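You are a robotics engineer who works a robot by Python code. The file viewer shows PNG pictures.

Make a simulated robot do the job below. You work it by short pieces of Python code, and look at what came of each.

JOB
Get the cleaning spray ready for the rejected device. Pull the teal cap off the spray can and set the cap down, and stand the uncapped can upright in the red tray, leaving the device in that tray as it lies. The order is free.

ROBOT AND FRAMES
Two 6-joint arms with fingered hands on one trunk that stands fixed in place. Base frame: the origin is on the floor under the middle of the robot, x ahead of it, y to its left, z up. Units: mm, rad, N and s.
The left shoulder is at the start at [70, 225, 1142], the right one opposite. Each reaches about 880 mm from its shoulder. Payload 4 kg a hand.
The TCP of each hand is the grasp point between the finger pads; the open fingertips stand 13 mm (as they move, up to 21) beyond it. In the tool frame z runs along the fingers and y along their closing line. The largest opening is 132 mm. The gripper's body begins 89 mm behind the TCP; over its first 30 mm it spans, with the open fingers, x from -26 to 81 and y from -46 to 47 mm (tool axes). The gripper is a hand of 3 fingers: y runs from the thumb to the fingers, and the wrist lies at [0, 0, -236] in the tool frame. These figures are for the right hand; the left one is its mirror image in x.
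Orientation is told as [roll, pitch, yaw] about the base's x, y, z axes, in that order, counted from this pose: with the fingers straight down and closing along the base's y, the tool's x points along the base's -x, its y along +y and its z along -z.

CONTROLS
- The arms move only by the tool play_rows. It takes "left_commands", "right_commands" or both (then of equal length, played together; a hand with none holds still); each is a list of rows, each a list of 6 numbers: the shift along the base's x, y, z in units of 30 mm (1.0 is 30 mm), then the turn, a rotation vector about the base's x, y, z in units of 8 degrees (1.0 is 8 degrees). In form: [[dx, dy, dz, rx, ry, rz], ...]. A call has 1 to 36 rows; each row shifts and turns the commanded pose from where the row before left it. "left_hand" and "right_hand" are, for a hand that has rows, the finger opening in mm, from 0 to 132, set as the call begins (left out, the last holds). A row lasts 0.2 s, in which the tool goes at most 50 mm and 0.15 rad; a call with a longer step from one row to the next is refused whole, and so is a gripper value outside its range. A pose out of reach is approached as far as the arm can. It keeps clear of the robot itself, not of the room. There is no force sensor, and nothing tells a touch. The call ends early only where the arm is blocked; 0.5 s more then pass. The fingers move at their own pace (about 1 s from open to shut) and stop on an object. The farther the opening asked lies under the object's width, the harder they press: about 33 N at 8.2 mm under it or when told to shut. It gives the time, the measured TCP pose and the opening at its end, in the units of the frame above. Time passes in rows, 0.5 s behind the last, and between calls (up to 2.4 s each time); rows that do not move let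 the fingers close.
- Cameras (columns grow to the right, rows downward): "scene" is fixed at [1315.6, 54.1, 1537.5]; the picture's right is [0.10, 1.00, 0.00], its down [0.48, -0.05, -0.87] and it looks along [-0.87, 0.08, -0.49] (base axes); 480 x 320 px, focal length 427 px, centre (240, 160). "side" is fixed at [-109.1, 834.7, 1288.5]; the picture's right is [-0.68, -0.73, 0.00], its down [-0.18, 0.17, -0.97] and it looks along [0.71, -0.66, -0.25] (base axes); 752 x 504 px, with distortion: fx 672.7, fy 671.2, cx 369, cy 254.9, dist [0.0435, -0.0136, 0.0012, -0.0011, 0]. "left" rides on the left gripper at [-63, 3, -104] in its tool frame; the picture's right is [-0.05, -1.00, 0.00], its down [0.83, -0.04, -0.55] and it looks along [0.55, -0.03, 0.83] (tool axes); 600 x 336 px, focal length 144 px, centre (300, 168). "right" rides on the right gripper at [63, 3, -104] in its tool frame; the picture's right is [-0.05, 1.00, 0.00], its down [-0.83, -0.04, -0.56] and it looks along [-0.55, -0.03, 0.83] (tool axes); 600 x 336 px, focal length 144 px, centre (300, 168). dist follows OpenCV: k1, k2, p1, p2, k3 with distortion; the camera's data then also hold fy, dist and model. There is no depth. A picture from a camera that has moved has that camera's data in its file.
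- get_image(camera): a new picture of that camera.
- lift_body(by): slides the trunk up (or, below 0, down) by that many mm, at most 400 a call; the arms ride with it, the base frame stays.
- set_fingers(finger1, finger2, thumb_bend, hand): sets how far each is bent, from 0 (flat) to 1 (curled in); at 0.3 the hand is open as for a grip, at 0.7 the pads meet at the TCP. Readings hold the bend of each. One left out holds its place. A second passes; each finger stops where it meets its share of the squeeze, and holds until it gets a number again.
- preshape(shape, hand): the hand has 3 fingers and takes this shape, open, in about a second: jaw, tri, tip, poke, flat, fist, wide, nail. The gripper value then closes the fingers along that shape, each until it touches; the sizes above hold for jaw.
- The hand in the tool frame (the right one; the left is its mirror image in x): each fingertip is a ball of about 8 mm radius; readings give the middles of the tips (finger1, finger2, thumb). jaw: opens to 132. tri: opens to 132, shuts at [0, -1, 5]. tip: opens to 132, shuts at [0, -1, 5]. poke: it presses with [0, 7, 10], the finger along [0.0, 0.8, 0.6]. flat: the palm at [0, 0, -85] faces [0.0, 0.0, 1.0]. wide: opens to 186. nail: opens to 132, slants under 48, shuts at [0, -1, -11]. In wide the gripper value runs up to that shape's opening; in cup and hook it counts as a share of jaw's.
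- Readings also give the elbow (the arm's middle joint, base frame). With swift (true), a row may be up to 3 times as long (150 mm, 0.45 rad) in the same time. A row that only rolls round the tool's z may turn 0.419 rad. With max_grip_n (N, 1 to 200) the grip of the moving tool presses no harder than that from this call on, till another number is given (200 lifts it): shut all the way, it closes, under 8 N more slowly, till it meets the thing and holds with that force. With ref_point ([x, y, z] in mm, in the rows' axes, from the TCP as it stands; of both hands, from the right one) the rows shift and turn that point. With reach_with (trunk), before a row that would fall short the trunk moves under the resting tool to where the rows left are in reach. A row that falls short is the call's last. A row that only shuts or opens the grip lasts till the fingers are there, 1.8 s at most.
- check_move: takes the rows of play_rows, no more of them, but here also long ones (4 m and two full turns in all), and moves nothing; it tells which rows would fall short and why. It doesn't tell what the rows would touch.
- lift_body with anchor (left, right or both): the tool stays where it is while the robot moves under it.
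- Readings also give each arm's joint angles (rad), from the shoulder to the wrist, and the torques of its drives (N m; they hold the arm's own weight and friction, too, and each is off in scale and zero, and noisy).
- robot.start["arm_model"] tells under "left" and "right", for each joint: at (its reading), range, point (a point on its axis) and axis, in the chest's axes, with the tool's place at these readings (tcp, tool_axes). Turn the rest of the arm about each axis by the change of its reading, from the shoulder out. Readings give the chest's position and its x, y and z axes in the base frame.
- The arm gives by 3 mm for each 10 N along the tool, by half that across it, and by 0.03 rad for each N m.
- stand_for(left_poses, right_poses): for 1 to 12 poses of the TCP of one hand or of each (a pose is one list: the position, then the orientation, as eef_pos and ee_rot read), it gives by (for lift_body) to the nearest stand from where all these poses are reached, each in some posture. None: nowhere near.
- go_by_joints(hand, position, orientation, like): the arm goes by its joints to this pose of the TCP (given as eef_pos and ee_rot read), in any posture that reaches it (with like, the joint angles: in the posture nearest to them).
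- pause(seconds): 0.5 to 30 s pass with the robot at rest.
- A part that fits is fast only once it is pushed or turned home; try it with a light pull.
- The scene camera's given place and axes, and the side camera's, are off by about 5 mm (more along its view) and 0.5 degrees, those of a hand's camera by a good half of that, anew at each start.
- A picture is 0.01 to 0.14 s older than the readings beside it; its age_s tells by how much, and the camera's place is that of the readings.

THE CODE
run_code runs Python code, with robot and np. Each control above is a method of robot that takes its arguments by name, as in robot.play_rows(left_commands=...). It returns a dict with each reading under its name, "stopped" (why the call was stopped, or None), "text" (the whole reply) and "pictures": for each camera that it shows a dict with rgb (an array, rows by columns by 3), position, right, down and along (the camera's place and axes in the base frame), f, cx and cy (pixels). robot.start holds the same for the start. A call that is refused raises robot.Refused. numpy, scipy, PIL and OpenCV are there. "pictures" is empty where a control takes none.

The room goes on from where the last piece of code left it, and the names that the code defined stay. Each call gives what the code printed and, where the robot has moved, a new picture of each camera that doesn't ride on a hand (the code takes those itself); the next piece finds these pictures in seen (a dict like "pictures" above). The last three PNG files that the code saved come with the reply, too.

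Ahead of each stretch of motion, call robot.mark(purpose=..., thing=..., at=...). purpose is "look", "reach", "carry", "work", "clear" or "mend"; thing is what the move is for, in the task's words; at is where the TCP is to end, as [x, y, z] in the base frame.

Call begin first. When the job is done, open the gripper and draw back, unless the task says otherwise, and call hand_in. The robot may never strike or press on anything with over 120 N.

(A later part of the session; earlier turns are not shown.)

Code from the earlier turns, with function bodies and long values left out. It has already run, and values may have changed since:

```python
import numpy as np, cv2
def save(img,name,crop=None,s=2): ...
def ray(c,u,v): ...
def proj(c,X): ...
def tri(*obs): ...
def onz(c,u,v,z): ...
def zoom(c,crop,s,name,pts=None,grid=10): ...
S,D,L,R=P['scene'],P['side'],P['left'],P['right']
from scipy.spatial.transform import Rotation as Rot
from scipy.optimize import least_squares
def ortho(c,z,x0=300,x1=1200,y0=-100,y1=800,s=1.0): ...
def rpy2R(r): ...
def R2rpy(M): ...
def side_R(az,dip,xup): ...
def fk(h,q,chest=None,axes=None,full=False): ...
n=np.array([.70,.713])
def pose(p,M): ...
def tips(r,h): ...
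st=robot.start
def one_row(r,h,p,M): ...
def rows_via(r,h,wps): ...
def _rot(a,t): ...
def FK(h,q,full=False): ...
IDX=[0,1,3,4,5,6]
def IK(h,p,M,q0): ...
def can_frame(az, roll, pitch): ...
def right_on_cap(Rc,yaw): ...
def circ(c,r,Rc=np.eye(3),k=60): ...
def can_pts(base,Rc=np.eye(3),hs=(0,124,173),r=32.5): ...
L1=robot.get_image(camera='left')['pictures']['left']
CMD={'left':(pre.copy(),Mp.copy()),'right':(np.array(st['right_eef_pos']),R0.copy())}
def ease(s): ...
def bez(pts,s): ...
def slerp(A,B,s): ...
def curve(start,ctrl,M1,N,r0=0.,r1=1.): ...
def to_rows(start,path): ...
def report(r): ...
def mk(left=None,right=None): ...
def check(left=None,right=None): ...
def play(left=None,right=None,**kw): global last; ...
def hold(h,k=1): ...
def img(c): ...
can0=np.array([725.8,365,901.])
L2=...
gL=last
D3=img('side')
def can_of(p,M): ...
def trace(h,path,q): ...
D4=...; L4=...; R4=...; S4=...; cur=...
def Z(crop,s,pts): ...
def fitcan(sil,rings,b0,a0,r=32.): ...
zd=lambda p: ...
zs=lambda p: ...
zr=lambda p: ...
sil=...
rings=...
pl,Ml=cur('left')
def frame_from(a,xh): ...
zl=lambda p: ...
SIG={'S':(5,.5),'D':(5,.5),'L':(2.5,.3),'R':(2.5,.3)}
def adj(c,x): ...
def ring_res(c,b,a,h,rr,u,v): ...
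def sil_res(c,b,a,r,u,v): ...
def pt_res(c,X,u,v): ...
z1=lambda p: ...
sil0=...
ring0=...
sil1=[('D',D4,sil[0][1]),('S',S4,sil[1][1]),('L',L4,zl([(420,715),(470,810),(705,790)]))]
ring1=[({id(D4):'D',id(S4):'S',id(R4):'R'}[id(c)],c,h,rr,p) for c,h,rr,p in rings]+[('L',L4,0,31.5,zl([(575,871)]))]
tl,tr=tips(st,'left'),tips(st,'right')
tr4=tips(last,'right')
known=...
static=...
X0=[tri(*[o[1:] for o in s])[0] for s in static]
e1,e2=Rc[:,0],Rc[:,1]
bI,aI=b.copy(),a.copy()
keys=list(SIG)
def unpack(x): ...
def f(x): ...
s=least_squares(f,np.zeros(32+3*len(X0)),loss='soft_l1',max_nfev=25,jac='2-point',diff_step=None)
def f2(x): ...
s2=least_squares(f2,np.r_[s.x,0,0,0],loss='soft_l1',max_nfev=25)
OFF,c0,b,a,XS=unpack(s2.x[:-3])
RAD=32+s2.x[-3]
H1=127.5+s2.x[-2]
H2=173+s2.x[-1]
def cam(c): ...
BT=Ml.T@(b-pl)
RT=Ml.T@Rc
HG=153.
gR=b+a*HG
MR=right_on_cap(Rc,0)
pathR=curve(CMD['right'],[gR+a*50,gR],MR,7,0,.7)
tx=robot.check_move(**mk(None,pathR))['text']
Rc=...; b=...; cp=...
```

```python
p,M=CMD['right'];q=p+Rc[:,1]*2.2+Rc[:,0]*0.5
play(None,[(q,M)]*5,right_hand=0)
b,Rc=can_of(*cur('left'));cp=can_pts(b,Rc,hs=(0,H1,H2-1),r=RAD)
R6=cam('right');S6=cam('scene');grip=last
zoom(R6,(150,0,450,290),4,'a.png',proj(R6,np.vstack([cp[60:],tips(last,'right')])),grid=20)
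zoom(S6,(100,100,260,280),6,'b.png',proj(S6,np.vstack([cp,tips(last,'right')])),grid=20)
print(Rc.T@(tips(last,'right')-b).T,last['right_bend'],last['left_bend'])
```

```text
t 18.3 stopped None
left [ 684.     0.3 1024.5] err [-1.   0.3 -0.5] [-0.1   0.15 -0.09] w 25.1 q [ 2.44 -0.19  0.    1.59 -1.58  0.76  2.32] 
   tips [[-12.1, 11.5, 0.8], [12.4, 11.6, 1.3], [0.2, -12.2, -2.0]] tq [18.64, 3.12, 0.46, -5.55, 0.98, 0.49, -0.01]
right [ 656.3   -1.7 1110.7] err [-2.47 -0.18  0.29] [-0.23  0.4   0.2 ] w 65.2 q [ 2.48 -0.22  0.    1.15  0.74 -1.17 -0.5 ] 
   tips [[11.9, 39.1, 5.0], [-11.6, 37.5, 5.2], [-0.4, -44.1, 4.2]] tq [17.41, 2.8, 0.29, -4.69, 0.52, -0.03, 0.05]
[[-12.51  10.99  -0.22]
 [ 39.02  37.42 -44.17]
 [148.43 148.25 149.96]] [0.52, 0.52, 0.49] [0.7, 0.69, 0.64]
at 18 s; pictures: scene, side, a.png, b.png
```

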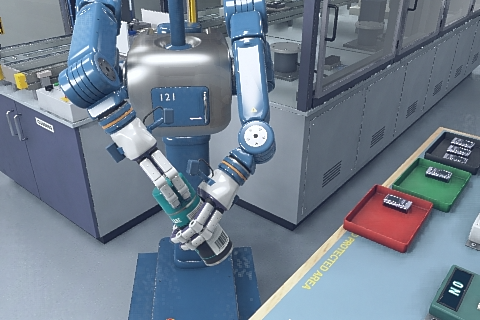

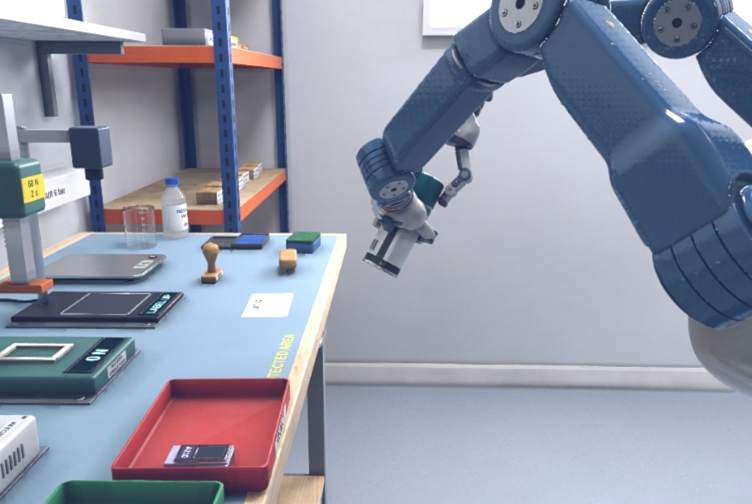

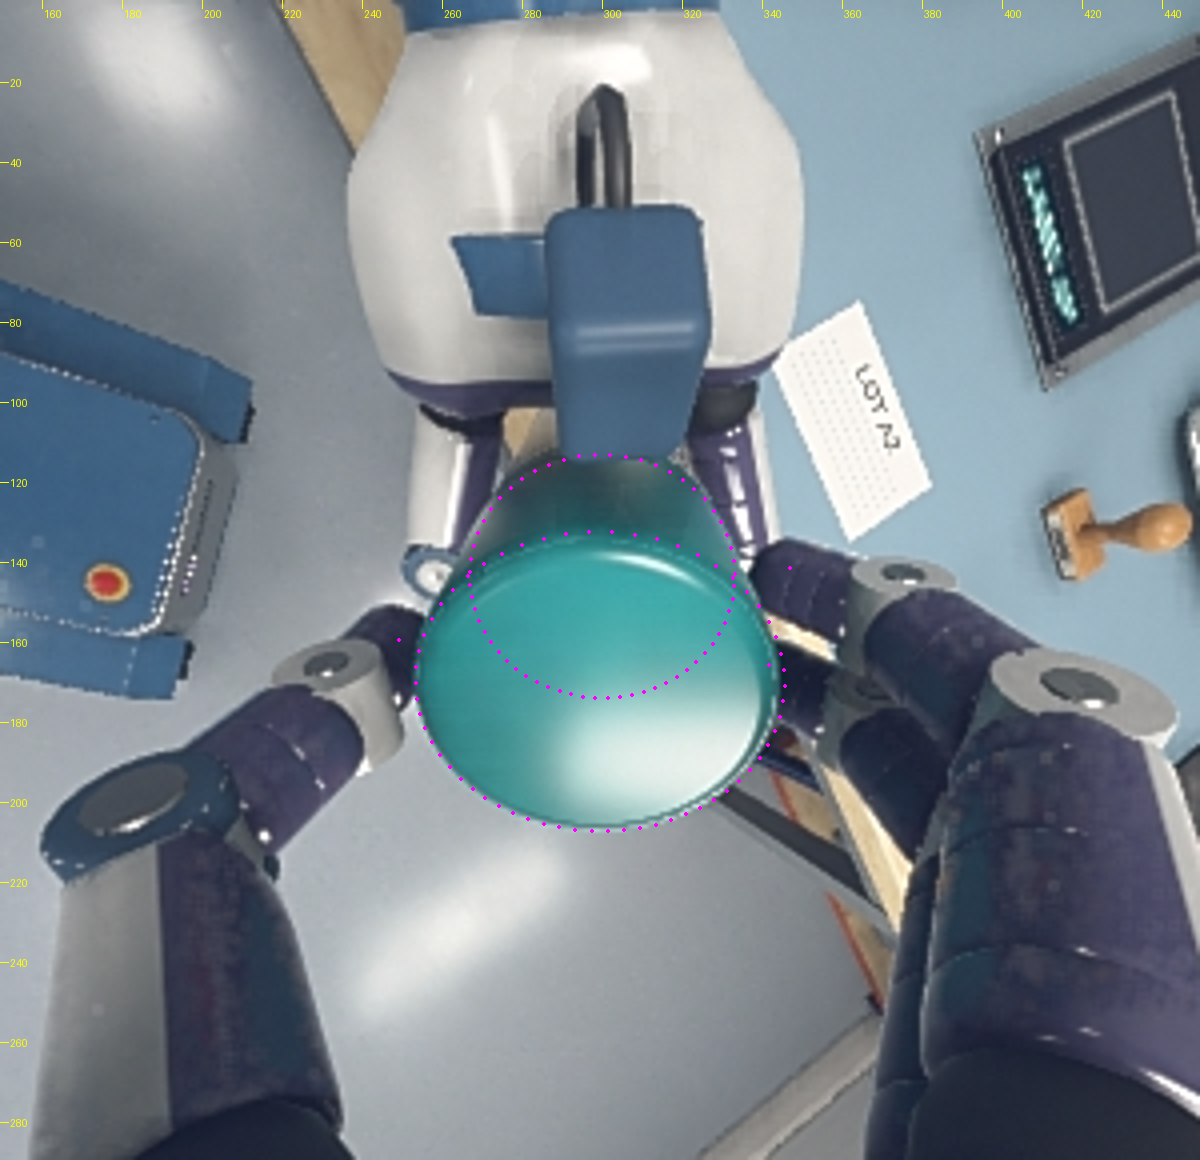

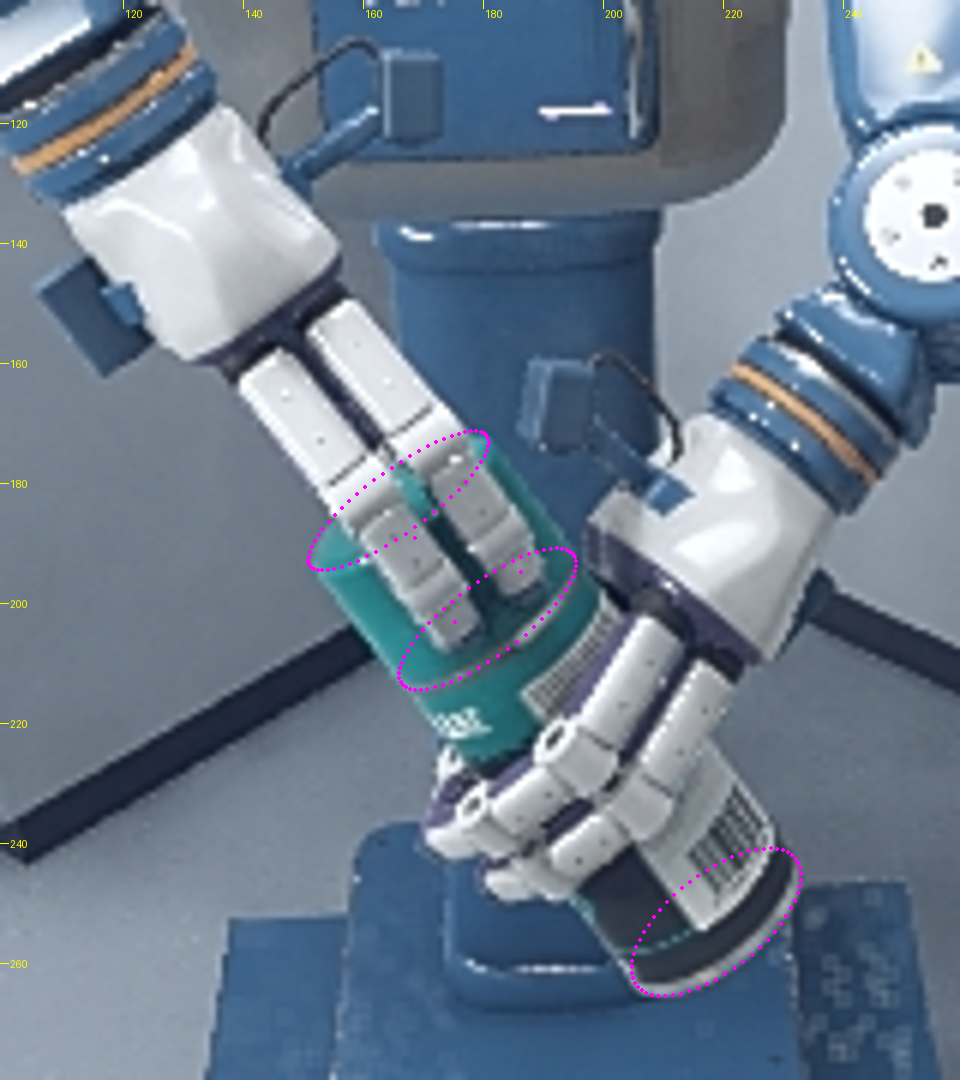

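```python
a=Rc[:,2].copy();p,M=CMD['right']
robot.mark(purpose='work',thing='teal cap, pull it off the can',at=(p+a*70).round(1).tolist())
play(None,[(p+a*d,M) for d in (0,0,3,7,11.5,16,20.5,25)])
b,Rc=can_of(*cur('left'));cp=can_pts(b,Rc,hs=(0,H1,H2-1),r=RAD)
R7=cam('right');S7=cam('scene');L7=cam('left')
zoom(R7,(150,0,450,290),4,'a.png',proj(R7,np.vstack([cp[60:],tips(last,'right')])),grid=20)
zoom(S7,(100,100,260,280),6,'b.png',proj(S7,np.vstack([cp,tips(last,'right')])),grid=20)
zoom(L7,(100,0,500,336),3,'c.png',proj(L7,cp[:120]),grid=20)
print(Rc.T@(tips(last,'right')-b).T,last['right_bend'],last['left_bend'])
```

```text
t 20.3 stopped None
left [ 683.9    0.2 1024.7] err [-1.1  0.2 -0.3] [-0.1   0.15 -0.09] w 25.3 q [ 2.44 -0.19  0.    1.59 -1.58  0.76  2.32] 
   tips [[-12.1, 11.5, 0.8], [12.4, 11.6, 1.3], [-0.4, -10.7, -1.4]] tq [18.15, 3.4, 0.31, -5.66, 0.79, 0.56, 0.02]
right [ 654.1  -14.5 1132.7] err [-1.28 -0.31  1.01] [-0.11  0.29  0.12] w 56.4 q [ 2.51 -0.19  0.    1.13  0.71 -1.21 -0.49] 
   tips [[11.8, 33.9, 4.4], [-12.6, 35.9, 5.0], [0.3, -37.2, 2.6]] tq [17.49, 2.27, 0.07, -4.8, 0.52, -0.03, 0.07]
[[-12.04  12.36  -0.57]
 [ 35.17  37.15 -35.93]
 [174.46 173.84 176.67]] [0.55, 0.53, 0.51] [0.7, 0.69, 0.64]
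at 20 s; pictures: scene, side, a.png, b.png, c.png
```

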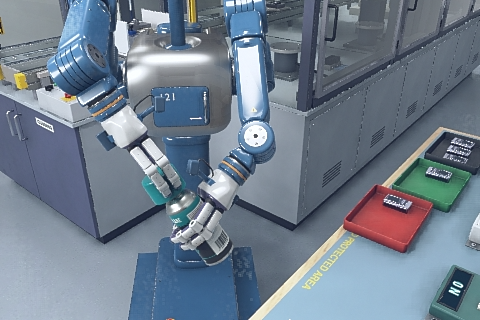

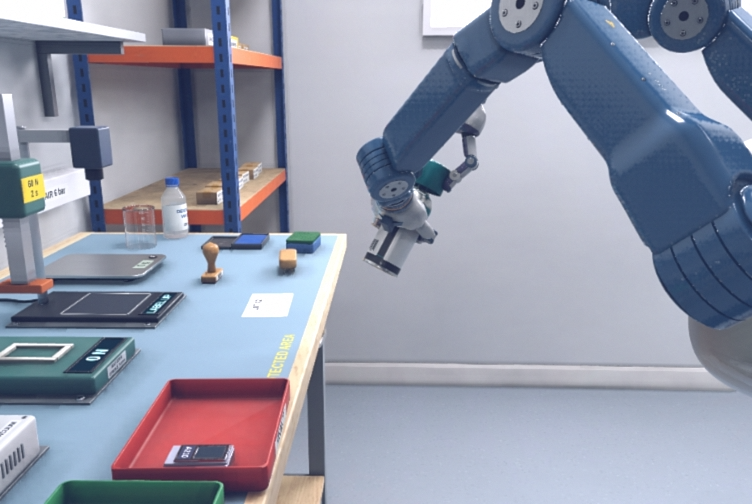

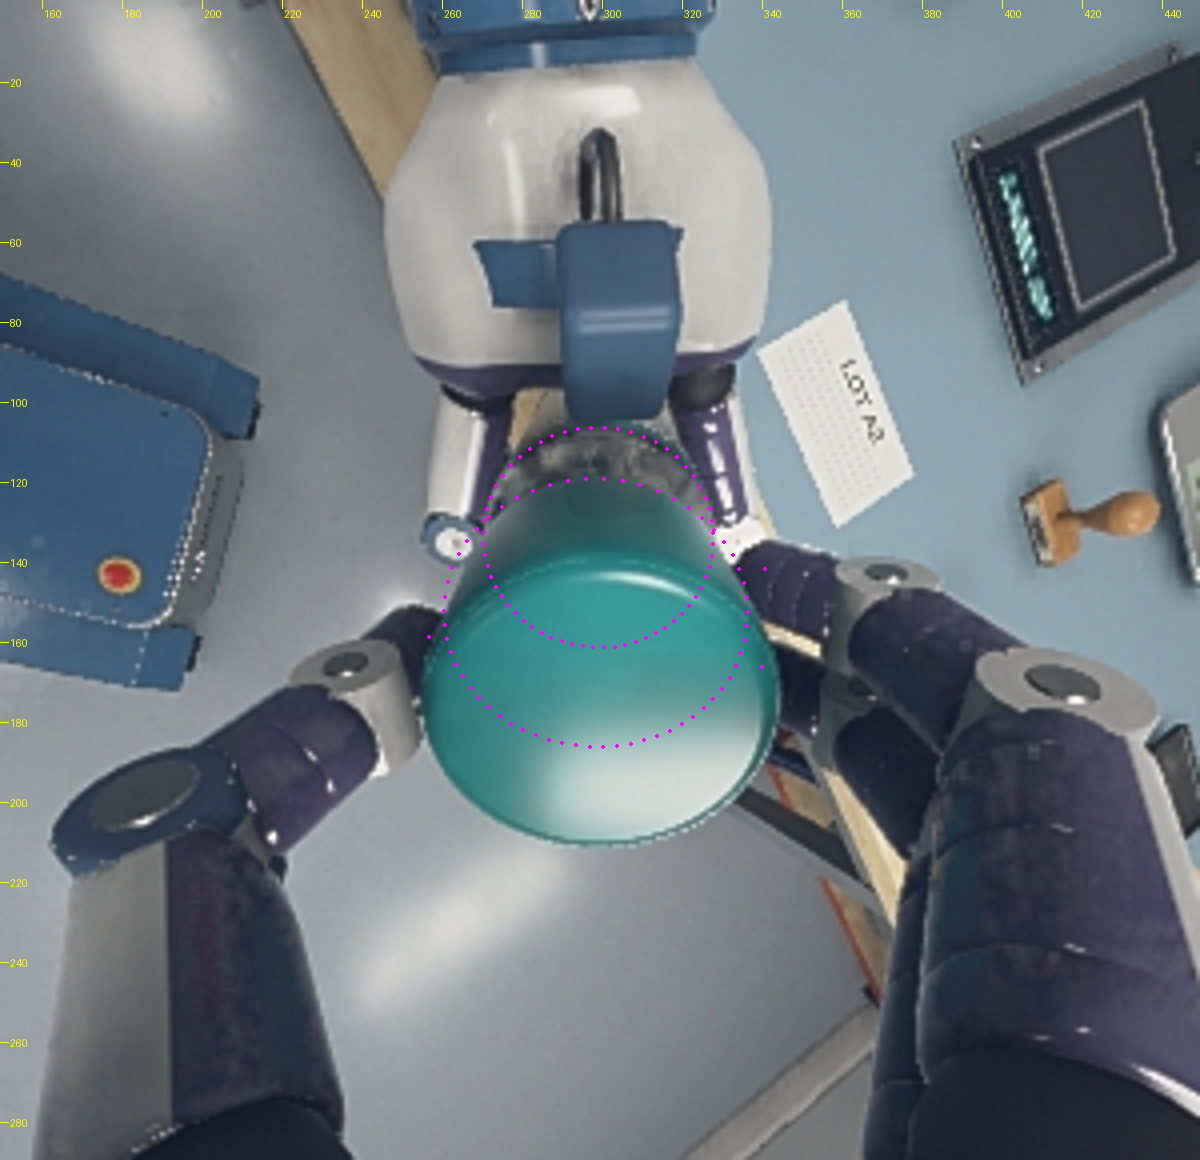

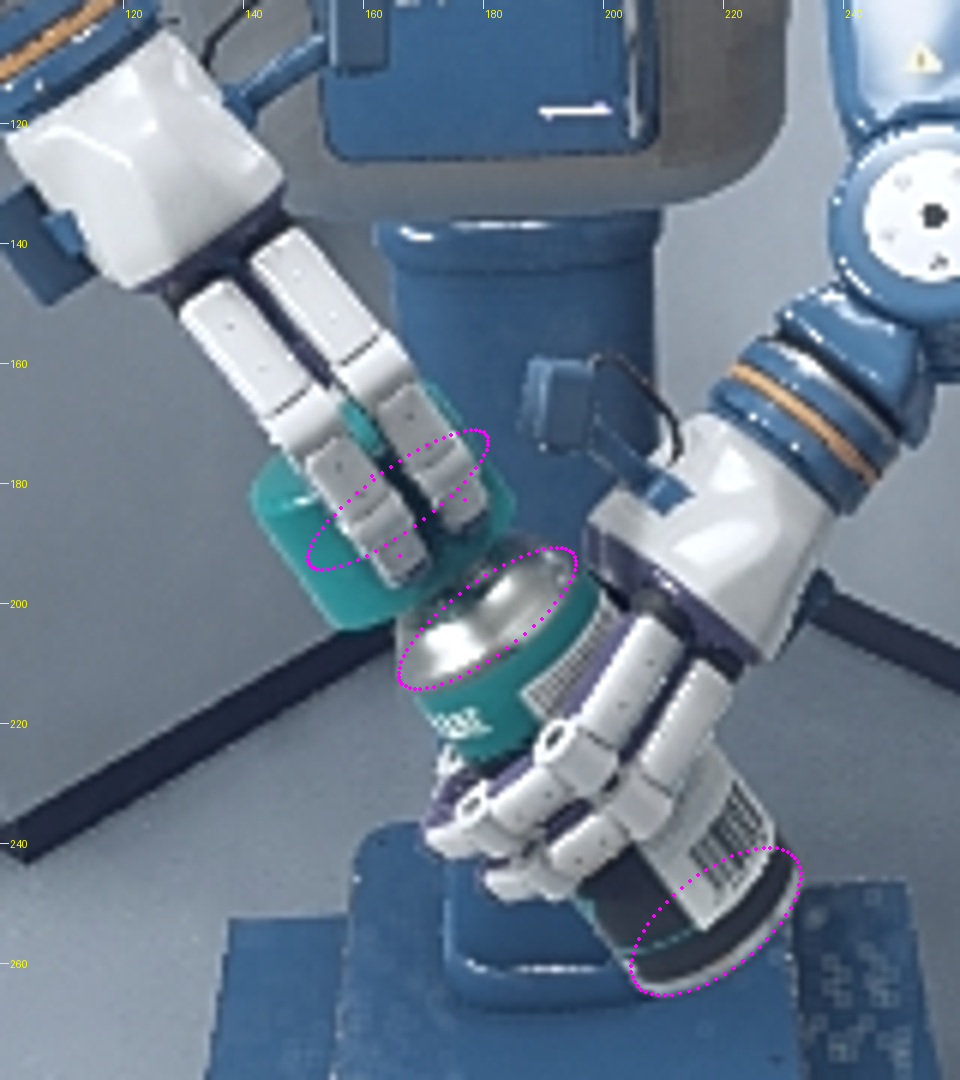

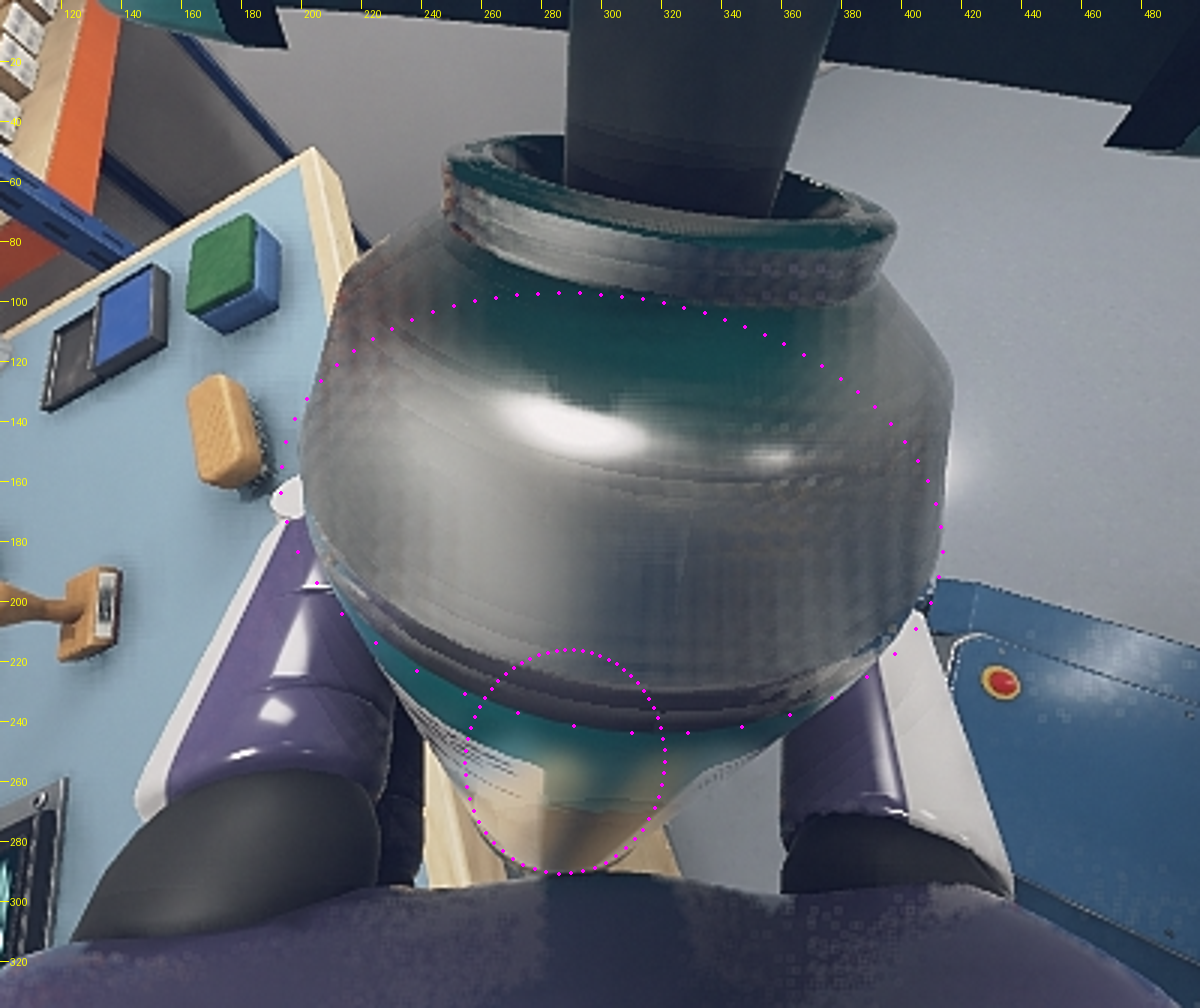

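```python
p,M=CMD['right']
play(None,[(p+a*d,M) for d in (6,18,32,44,50)],max_grip_n=12)
R8=cam('right');S8=cam('scene');D8=cam('side')
pr,Mr=cur('right')
capc=circ(pr-Mr[:,2]*23,RAD,Mr)
zoom(R8,(150,0,450,290),4,'a.png',proj(R8,np.vstack([capc,tips(last,'right')])),grid=20)
zoom(S8,(90,90,260,280),6,'b.png',proj(S8,np.vstack([cp,tips(last,'right')])),grid=20)
print(last['right_bend'],last['left_bend'])
```

```text
t 21.8 stopped None
left [ 684.     0.3 1024.6] err [-1.   0.3 -0.4] [-0.1   0.15 -0.09] w 25.3 q [ 2.44 -0.19  0.    1.59 -1.58  0.76  2.32] 
   tips [[-12.1, 11.5, 0.8], [12.4, 11.6, 1.3], [-0.4, -10.7, -1.4]] tq [18.44, 2.94, 0.57, -5.69, 0.82, 0.54, 0.0]
right [ 645.2  -39.2 1175.4] err [-3.39  0.33  1.14] [-0.13  0.45  0.31] w 57.6 q [ 2.56 -0.13  0.    1.09  0.65 -1.3  -0.46] 
   tips [[11.8, 33.9, 4.4], [-12.2, 34.8, 5.6], [0.0, -38.7, 4.3]] tq [16.27, 1.34, 0.33, -4.75, 0.66, 0.04, 0.07]
[0.55, 0.53, 0.51] [0.7, 0.69, 0.64]
at 22 s; pictures: scene, side, a.png, b.png
```

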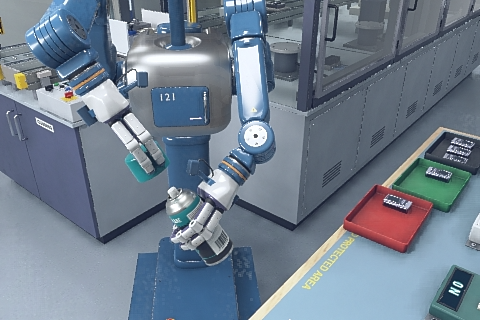

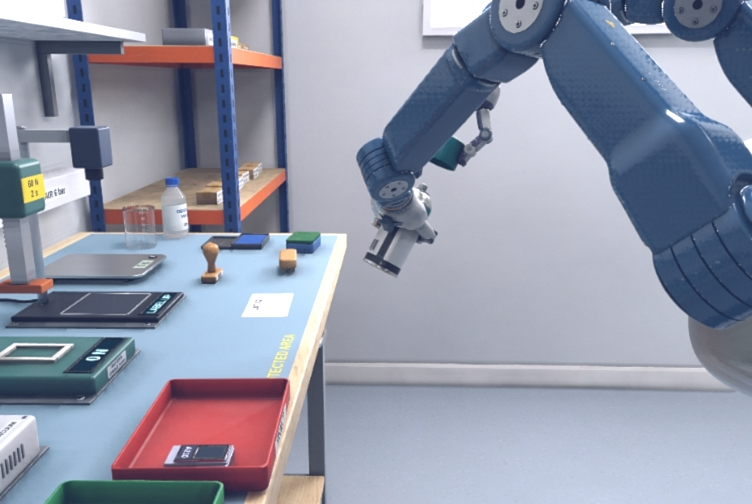

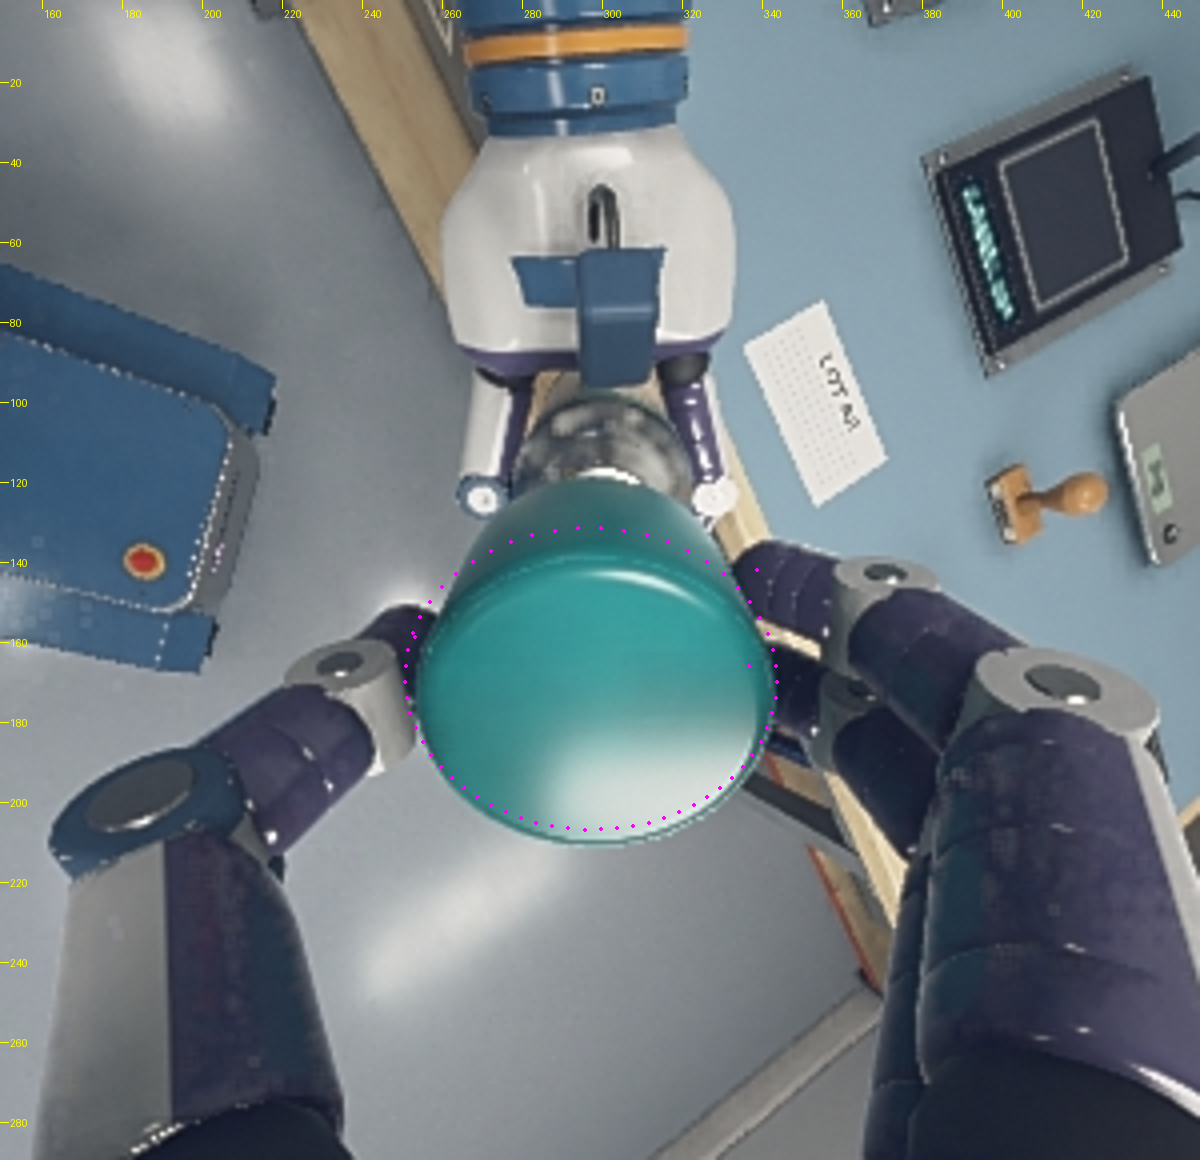

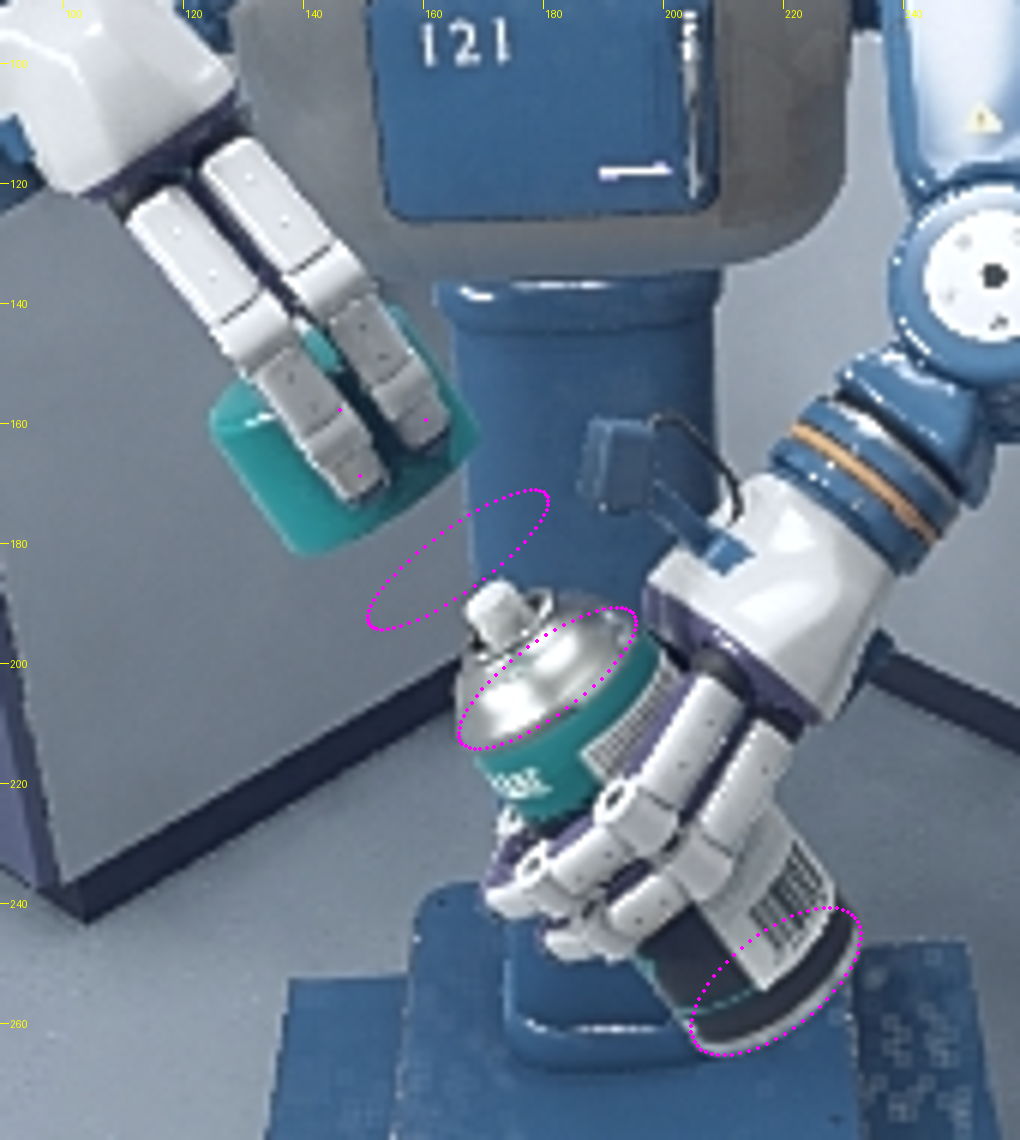

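```python
# outline of the left hand's add-on boxes, from the side picture at the grip
D3a=adj(D3,OFF['D']);pg=np.array(gL['left_eef_pos']);Mg_=rpy2R(gL['left_ee_rot'])
for nm,xy,yy in (('box low front',(817,745),8),('box low rear',(975,715),8),('cam front',(657,215),3),('cam top',(750,115),3),('cam bottom',(710,265),10),('palm low',(715,712),30)):
    o,d=ray(D3a,*Z((160,220),7,[xy])[0]);s_=((pg+Mg_[:,1]*yy-o)@Mg_[:,1])/(d@Mg_[:,1]);print(nm,Mg_.T@(o+d*s_-pg))
Sa,Da,La=adj(S,OFF['S']),adj(D,OFF['D']),adj(L,OFF['L'])
A_,B_,C_=XS[:3];u=(B_-A_)/np.linalg.norm(B_-A_);v=(C_-B_)/np.linalg.norm(C_-B_)
for o in ([(Sa,407,207),(Da,173,445),(La,174.5,117)],[(Sa,383,200),(Da,233.5,445)],[(Sa,376,184),(Da,266,466.5)],[(Sa,427,210),(Da,128.5,467.5),(La,156.5,117)]):
    X=tri(*o);print(X,'u,v',(X[0]-A_)@u,(X[0]-A_)@v)
print(np.linalg.norm(B_-A_),np.linalg.norm(C_-B_))
print('floor corner B',tri((Da,171.5,398),(La,182,57.5)))
spot=A_+u*73+v*69;spot[2]=901.5;print(spot)
# cap in right tool
DIPC=13;GC=side_R(0,DIPC,False)
for (x,y,z,az,roll,pitch) in [(690,0,1060,-65,18,25),(700,-5,1070,-65,22,25),(690,-5,1050,-68,18,25),(700,0,1060,-62,25,28),(680,-5,1080,-70,20,25)]:
    Rh=can_frame(az,roll,pitch);p=np.array([x,y,z],float)
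    print((x,y,z,az,roll,pitch),IK('left',p,Rh@GC,last['left_joint angles'])[0][IDX],IK('left',p-(Rh@GC)[:,2]*90,Rh@GC,last['left_joint angles'])[0][IDX],IK('right',p,right_on_cap(Rh,-90),[2.3,-.2,0,1.05,.7,-1.1,1])[0][IDX])
```

```text
box low front [  42.23    8.   -104.35]
box low rear [  40.83    8.   -141.3 ]
cam front [-67.96   3.   -98.44]
cam top [ -83.62    3.   -125.13]
cam bottom [ -57.12   10.   -111.64]
palm low [ 26.87  30.   -98.2 ]
(array([491.1, 551.2, 920.5]), [1.3, 0.7, 1.1]) u,v 105.24307174767992 147.46998862509693
(array([450.4, 505.4, 918.3]), [0.4, 0.4]) u,v 43.97534856805159 145.99168749806338
(array([384.7, 510.7, 925.1]), [1.1, 1.1]) u,v 4.571979725303683 197.65788636070414
(array([491. , 601.6, 913.8]), [4.2, 2.4, 3.4]) u,v 143.0378031384544 181.9137644726731
146.38448854083634 191.48519993626866
floor corner B (array([619.2, 490. , 905.7]), [1.3, 1.3])
[527.84 478.69 901.5 ]
(690, 0, 1060, -65, 18, 25) [ 2.46 -0.17  1.49 -1.77  0.82  2.49] [ 2.64 -0.    1.63 -1.97  0.84  2.54] [ 2.29 -0.21  0.97  0.69 -1.16  1.14]
(700, -5, 1070, -65, 22, 25) [ 2.45 -0.17  1.45 -1.79  0.81  2.46] [ 2.64 -0.02  1.6  -1.96  0.84  2.5 ] [ 2.32 -0.19  1.01  0.72 -1.1   1.1 ]
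(690, -5, 1050, -68, 18, 25) [ 2.42 -0.16  1.45 -1.79  0.85  2.47] [ 2.6   0.    1.59 -1.98  0.88  2.51] [ 2.31 -0.21  1.03  0.7  -1.1   1.15]
(700, 0, 1060, -62, 25, 28) [ 2.47 -0.2   1.48 -1.79  0.74  2.45] [ 2.67 -0.06  1.64 -1.96  0.78  2.5 ] [ 2.31 -0.18  1.05  0.81 -1.07  1.  ]
(680, -5, 1080, -70, 20, 25) [ 2.48 -0.16  1.46 -1.84  0.89  2.48] [ 2.65  0.01  1.57 -2.04  0.93  2.54] [ 2.42 -0.22  1.14  0.74 -1.06  1.16]
at 22 s; pictures: none, as the robot has not moved
```

```python
for top,uv in (([491.1,551.2],(406.3,212.6)),([450.4,505.4],(382.6,204.6))):
    zs_=np.arange(890,920,.25);pp=proj(Sa,[[top[0],top[1],z] for z in zs_]);print('device foot z',zs_[np.argmin(abs(pp[:,1]-uv[1]))])
AZT=50
Rt=can_frame(AZT,0,0);Mt=Rt@RT.T
spot[2]=902.5
pt=spot-Mt@BT;hover=pt+[0,0,30];print(pt,R2rpy(Mt))
N=25
p0=CMD['left'][0]
pathL=curve(CMD['left'],[p0+[0,150,5],hover+[70,-170,75],hover+[0,0,45],hover],Mt,N,0.03,.9)
Rh=can_frame(-65,21,24);ph=np.array([695,-2,1060.]);MH=right_on_cap(Rh,-90)
pathR=hold('right',7)+curve(CMD['right'],[ph+Rh[:,2]*50,ph],MH,N-7)
qa=trace('left',pathL,last['left_joint angles']);qb=trace('right',pathR,last['right_joint angles'])
for i in range(N):
    bb,Rc_=can_of(*pathL[i]);p,M=pathR[i]
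    canp=np.vstack([circ(bb+Rc_[:,2]*h,r_,Rc_) for h,r_ in((130,32),(170,8))]);capp=circ(p+M[:,2]*23,32,M)
    print(bb,'n',(bb[:2]@n-633).round(),'low',circ(bb,32,Rc_)[:,2].min().round(),qa[i][IDX],qb[i][IDX],'gap',np.linalg.norm(canp[:,None]-capp[None],axis=2).min().round())
check(pathL,pathR)
print(IK('left',pt,Mt,qa[-1]),IK('left',pt-u*110+[0,0,25],Mt,qa[-1]))
```

```text
device foot z 904.75
device foot z 904.0
[558.84 511.49 978.11] [-0.24 -1.34  1.12]
[678.42  83.66 980.48] n -98.0 low 964.0 [ 2.44 -0.17  1.59 -1.59  0.76  2.31] [ 2.56 -0.13  1.09  0.65 -1.29 -0.46] gap 42.0
[677.57  95.81 980.97] n -90.0 low 964.0 [ 2.44 -0.14  1.61 -1.61  0.75  2.3 ] [ 2.56 -0.13  1.09  0.65 -1.29 -0.46] gap 45.0
[672.95 110.89 980.91] n -83.0 low 964.0 [ 2.46 -0.11  1.67 -1.53  0.72  2.23] [ 2.56 -0.13  1.09  0.65 -1.29 -0.46] gap 51.0
[666.94 129.16 981.14] n -74.0 low 965.0 [ 2.49 -0.07  1.74 -1.44  0.68  2.14] [ 2.56 -0.13  1.09  0.65 -1.29 -0.46] gap 60.0
[659.49 150.26 981.75] n -64.0 low 966.0 [ 2.52 -0.02  1.81 -1.32  0.65  2.03] [ 2.56 -0.13  1.09  0.65 -1.29 -0.46] gap 75.0
[650.62 173.79 982.72] n -54.0 low 968.0 [ 2.55  0.03  1.89 -1.18  0.62  1.89] [ 2.56 -0.13  1.09  0.65 -1.29 -0.46] gap 97.0
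[640.44 199.29 983.95] n -43.0 low 970.0 [ 2.59  0.11  1.97 -1.01  0.59  1.72] [ 2.56 -0.13  1.09  0.65 -1.29 -0.46] gap 122.0
[629.14 226.25 985.3 ] n -31.0 low 972.0 [ 2.62  0.19  2.04 -0.82  0.58  1.53] [ 2.55 -0.13  1.09  0.66 -1.29 -0.43] gap 150.0
[617.   254.11 986.54] n -20.0 low 974.0 [ 2.66  0.29  2.11 -0.62  0.59  1.32] [ 2.54 -0.14  1.09  0.66 -1.28 -0.38] gap 181.0
[604.38 282.29 987.43] n -9.0 low 976.0 [ 2.69  0.41  2.17 -0.42  0.61  1.1 ] [ 2.53 -0.14  1.09  0.66 -1.27 -0.31] gap 214.0
[591.68 310.18 987.74] n 2.0 low 977.0 [ 2.73  0.54  2.23 -0.24  0.67  0.89] [ 2.51 -0.14  1.09  0.66 -1.25 -0.23] gap 244.0
[579.34 337.17 987.26] n 13.0 low 977.0 [ 2.76  0.67  2.27 -0.09  0.74  0.71] [ 2.5  -0.14  1.08  0.67 -1.24 -0.14] gap 274.0
[567.79 362.67 985.85] n 23.0 low 977.0 [2.79 0.8  2.3  0.01 0.84 0.57] [ 2.48 -0.15  1.08  0.67 -1.22 -0.04] gap 303.0
[557.41 386.14 983.44] n 33.0 low 976.0 [2.81 0.91 2.32 0.08 0.95 0.48] [ 2.46 -0.15  1.07  0.68 -1.21  0.07] gap 331.0
[548.52 407.12 980.03] n 41.0 low 974.0 [2.82 0.99 2.32 0.12 1.05 0.45] [ 2.44 -0.16  1.07  0.68 -1.19  0.19] gap 357.0
[541.37 425.24 975.73] n 49.0 low 971.0 [2.81 1.02 2.32 0.15 1.16 0.48] [ 2.42 -0.16  1.06  0.69 -1.18  0.31] gap 379.0
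[536.09 440.25 970.69] n 56.0 low 967.0 [2.77 0.99 2.31 0.19 1.25 0.56] [ 2.4  -0.17  1.06  0.69 -1.16  0.42] gap 398.0
[532.68 452.05 965.13] n 62.0 low 962.0 [2.72 0.93 2.29 0.25 1.32 0.69] [ 2.39 -0.18  1.05  0.69 -1.15  0.54] gap 413.0
[531.04 460.7  959.33] n 67.0 low 958.0 [2.67 0.84 2.26 0.34 1.37 0.81] [ 2.37 -0.18  1.05  0.7  -1.13  0.66] gap 424.0
[530.94 466.44 953.54] n 71.0 low 953.0 [2.62 0.75 2.23 0.43 1.39 0.94] [ 2.36 -0.19  1.04  0.7  -1.12  0.76] gap 431.0
[531.1  470.61 948.01] n 74.0 low 948.0 [2.58 0.69 2.2  0.5  1.4  1.01] [ 2.35 -0.19  1.04  0.7  -1.11  0.86] gap 435.0
[529.27 475.17 942.89] n 76.0 low 943.0 [2.57 0.73 2.2  0.47 1.41 1.  ] [ 2.34 -0.2   1.04  0.71 -1.1   0.94] gap 438.0
[528.3  477.56 938.44] n 77.0 low 938.0 [2.56 0.74 2.2  0.46 1.42 1.  ] [ 2.33 -0.2   1.04  0.71 -1.09  1.01] gap 439.0
[527.91 478.51 934.91] n 78.0 low 935.0 [2.55 0.75 2.19 0.45 1.42 1.  ] [ 2.33 -0.21  1.03  0.71 -1.09  1.07] gap 439.0
[527.84 478.69 932.5 ] n 78.0 low 932.0 [2.54 0.75 2.19 0.44 1.42 1.01] [ 2.32 -0.21  1.03  0.71 -1.09  1.1 ] gap 438.0
every row is in reach
left fingertips at the last pose, as now bent (base frame): [[552.0, 522.0, 1019.0], [549.0, 517.0, 996.0], [567.0, 504.0, 1009.0]]
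right fingertips at the last pose, as now bent (base frame): [[718.0, -24.0, 1046.0], [697.0, -32.0, 1038.0], [679.0, 33.0, 1073.0]]
(array([2.43, 0.7 , 0.  , 2.16, 0.42, 1.44, 1.11]), 4.446767101315711e-06) (array([2.5 , 0.32, 0.  , 2.49, 0.7 , 1.53, 1.46]), 3.0178692751224113e-05)
at 22 s; pictures: scene, side
```

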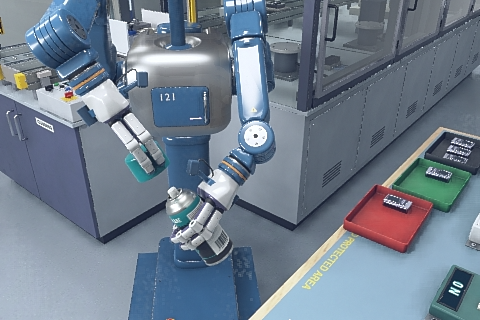

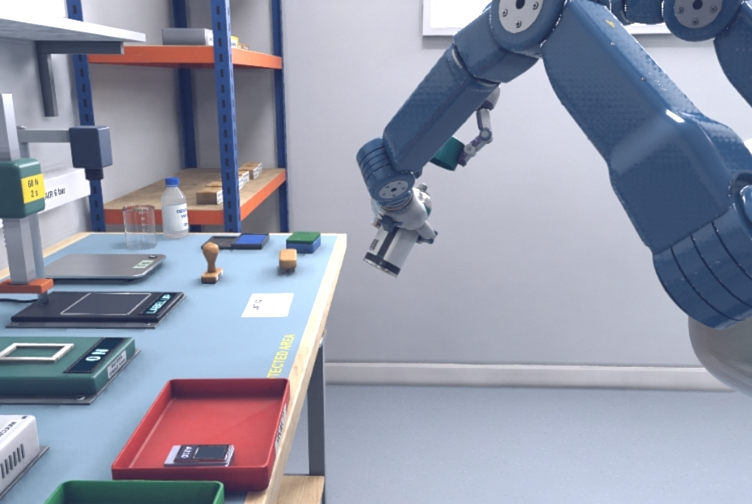

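```python
AZT=60
Rt=can_frame(AZT,0,0);Mt=Rt@RT.T
spot[2]=903.5
pt=spot-Mt@BT;hover=pt+[0,0,28]
N=26
pathL=curve(CMD['left'],[p0+[25,150,-5],hover+[190,-130,45],hover+[15,0,45],hover],Mt,N,0.03,.92)
pathR=hold('right',7)+curve(CMD['right'],[ph+Rh[:,2]*50,ph],MH,N-7)
qa=trace('left',pathL,last['left_joint angles']);qb=trace('right',pathR,last['right_joint angles'])
for i in range(N):
    bb,Rc_=can_of(*pathL[i]);p,M=pathR[i]
    canp=np.vstack([circ(bb+Rc_[:,2]*h,r_,Rc_) for h,r_ in((130,32),(170,8))]);capp=circ(p+M[:,2]*23,32,M)
    print(bb,'n',(bb[:2]@n-633).round(),'low',circ(bb,32,Rc_)[:,2].min().round(),qa[i][IDX],'gap',np.linalg.norm(canp[:,None]-capp[None],axis=2).min().round())
print(IK('left',pt,Mt,qa[-1]),IK('left',pt-Rt[:,0]*105+[0,0,15],Mt,qa[-1]))
check(pathL,pathR)
```

```text
[679.77  83.31 979.94] n -98.0 low 963.0 [ 2.43 -0.17  1.59 -1.59  0.76  2.32] gap 43.0
[681.4   95.05 979.66] n -88.0 low 963.0 [ 2.43 -0.14  1.59 -1.62  0.75  2.31] gap 46.0
[680.04 109.76 978.55] n -79.0 low 962.0 [ 2.44 -0.11  1.63 -1.55  0.72  2.25] gap 53.0
[678.36 127.84 977.43] n -67.0 low 961.0 [ 2.46 -0.07  1.69 -1.46  0.68  2.17] gap 64.0
[676.28 149.01 976.43] n -53.0 low 961.0 [ 2.47 -0.03  1.74 -1.35  0.64  2.07] gap 79.0
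[673.64 172.9  975.59] n -38.0 low 960.0 [ 2.49  0.02  1.79 -1.22  0.6   1.94] gap 99.0
[670.21 199.02 974.96] n -22.0 low 960.0 [ 2.51  0.08  1.85 -1.06  0.58  1.79] gap 125.0
[665.76 226.79 974.52] n -5.0 low 960.0 [ 2.52  0.15  1.9  -0.88  0.56  1.62] gap 151.0
[660.05 255.54 974.21] n 11.0 low 961.0 [ 2.54  0.22  1.94 -0.68  0.57  1.44] gap 180.0
[652.93 284.55 973.96] n 27.0 low 961.0 [ 2.56  0.3   1.99 -0.49  0.6   1.26] gap 211.0
[644.32 313.11 973.65] n 41.0 low 962.0 [ 2.57  0.38  2.03 -0.32  0.64  1.1 ] gap 242.0
[634.26 340.51 973.16] n 54.0 low 962.0 [ 2.59  0.45  2.06 -0.17  0.71  0.97] gap 270.0
[622.94 366.14 972.39] n 64.0 low 963.0 [ 2.6   0.52  2.1  -0.05  0.8   0.88] gap 297.0
[610.7  389.46 971.21] n 72.0 low 963.0 [2.61 0.58 2.12 0.06 0.89 0.82] gap 322.0
[598.   410.08 969.55] n 78.0 low 962.0 [2.62 0.62 2.14 0.14 0.99 0.8 ] gap 346.0
[585.36 427.72 967.35] n 82.0 low 961.0 [2.62 0.65 2.16 0.22 1.08 0.8 ] gap 368.0
[573.37 442.26 964.61] n 84.0 low 959.0 [2.61 0.66 2.17 0.3  1.17 0.83] gap 387.0
[562.58 453.74 961.34] n 84.0 low 957.0 [2.59 0.65 2.17 0.38 1.24 0.88] gap 403.0
[553.47 462.28 957.61] n 84.0 low 955.0 [2.57 0.62 2.16 0.47 1.3  0.94] gap 415.0
[546.34 468.18 953.54] n 83.0 low 952.0 [2.55 0.58 2.15 0.57 1.34 1.01] gap 425.0
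[541.35 471.8  949.28] n 82.0 low 948.0 [2.52 0.53 2.13 0.67 1.36 1.07] gap 431.0
[538.41 473.58 945.02] n 82.0 low 945.0 [2.49 0.49 2.1  0.76 1.37 1.13] gap 435.0
[534.03 476.22 940.82] n 80.0 low 941.0 [2.48 0.5  2.11 0.76 1.39 1.14] gap 438.0
[530.68 477.9  936.96] n 79.0 low 937.0 [2.48 0.52 2.11 0.74 1.4  1.14] gap 439.0
[528.76 478.56 933.77] n 78.0 low 934.0 [2.47 0.52 2.12 0.74 1.41 1.15] gap 439.0
[527.84 478.69 931.5 ] n 78.0 low 932.0 [2.47 0.53 2.12 0.73 1.41 1.15] gap 438.0
(array([2.37, 0.5 , 0.  , 2.09, 0.72, 1.42, 1.23]), 2.3822742369509116e-06) (array([2.43, 0.01, 0.  , 2.33, 1.06, 1.31, 1.55]), 2.065496657159334e-05)
every row is in reach
left fingertips at the last pose, as now bent (base frame): [[544.0, 525.0, 1018.0], [542.0, 521.0, 995.0], [562.0, 510.0, 1008.0]]
right fingertips at the last pose, as now bent (base frame): [[718.0, -24.0, 1046.0], [697.0, -32.0, 1037.0], [678.0, 33.0, 1073.0]]
at 22 s; pictures: scene, side
```

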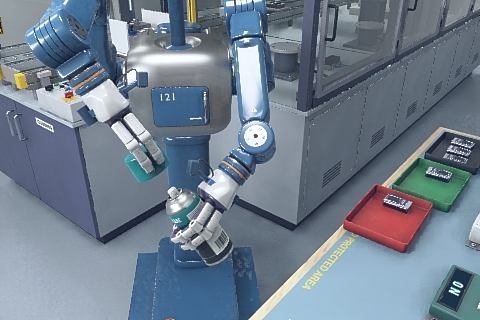

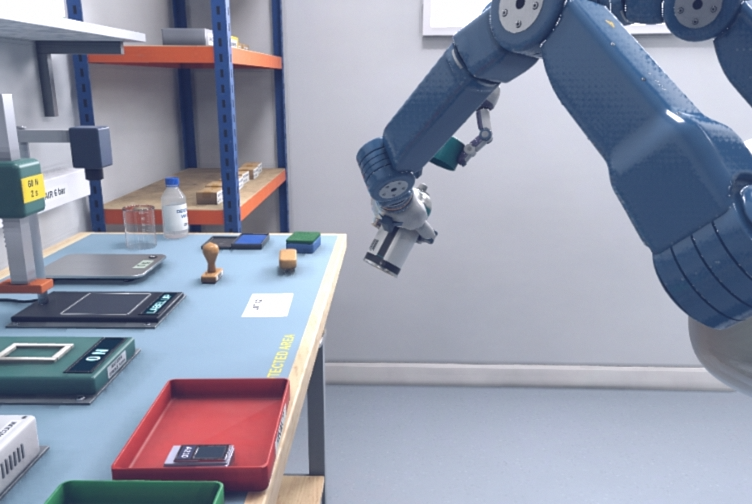

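```python
robot.mark(purpose='carry',thing='uncapped spray can, into the red tray',at=pt.round(1).tolist())
play(pathL,pathR)
b,Rc=can_of(*cur('left'));cp=can_pts(b,Rc,hs=(0,H1),r=RAD);print(b,Rc[:,2])
S9=cam('scene');D9=cam('side');R9=cam('right');L9=cam('left')
zoom(D9,(100,260,330,504),5,'a.png',proj(D9,cp),grid=20)
zoom(S9,(320,110,450,260),8,'b.png',proj(S9,cp),grid=20)
pr,Mr=cur('right')
zoom(R9,(150,0,450,290),4,'c.png',proj(R9,np.vstack([circ(pr-Mr[:,2]*23,RAD,Mr),tips(last,'right')])),grid=20)
```

```text
t 27.6 stopped None
left [ 552.9  516.6 1007.3] err [0.22 0.22 0.19] [-0.1  -0.01 -0.19] w 24.8 q [2.47 0.52 0.   2.12 0.73 1.41 1.15] 
   tips [[-11.3, 12.7, 1.5], [11.3, 13.1, 1.1], [-0.4, -10.7, -1.4]] tq [14.72, -5.46, 0.5, -2.83, -0.46, 1.39, 0.01]
right [ 694.3   -1.4 1059.2] err [-0.7  0.6 -0.8] [-0.11  0.36  0.41] w 57.0 q [ 2.32 -0.21  0.    1.03  0.71 -1.09  1.1 ] 
   tips [[11.8, 33.9, 4.4], [-12.2, 35.8, 4.7], [0.0, -38.7, 4.3]] tq [19.61, 2.56, 0.16, -4.86, 0.5, 0.06, 0.04]
[527.95 478.86 931.75] [-0.  0.  1.]
at 28 s; pictures: scene, side, a.png, b.png, c.png
```

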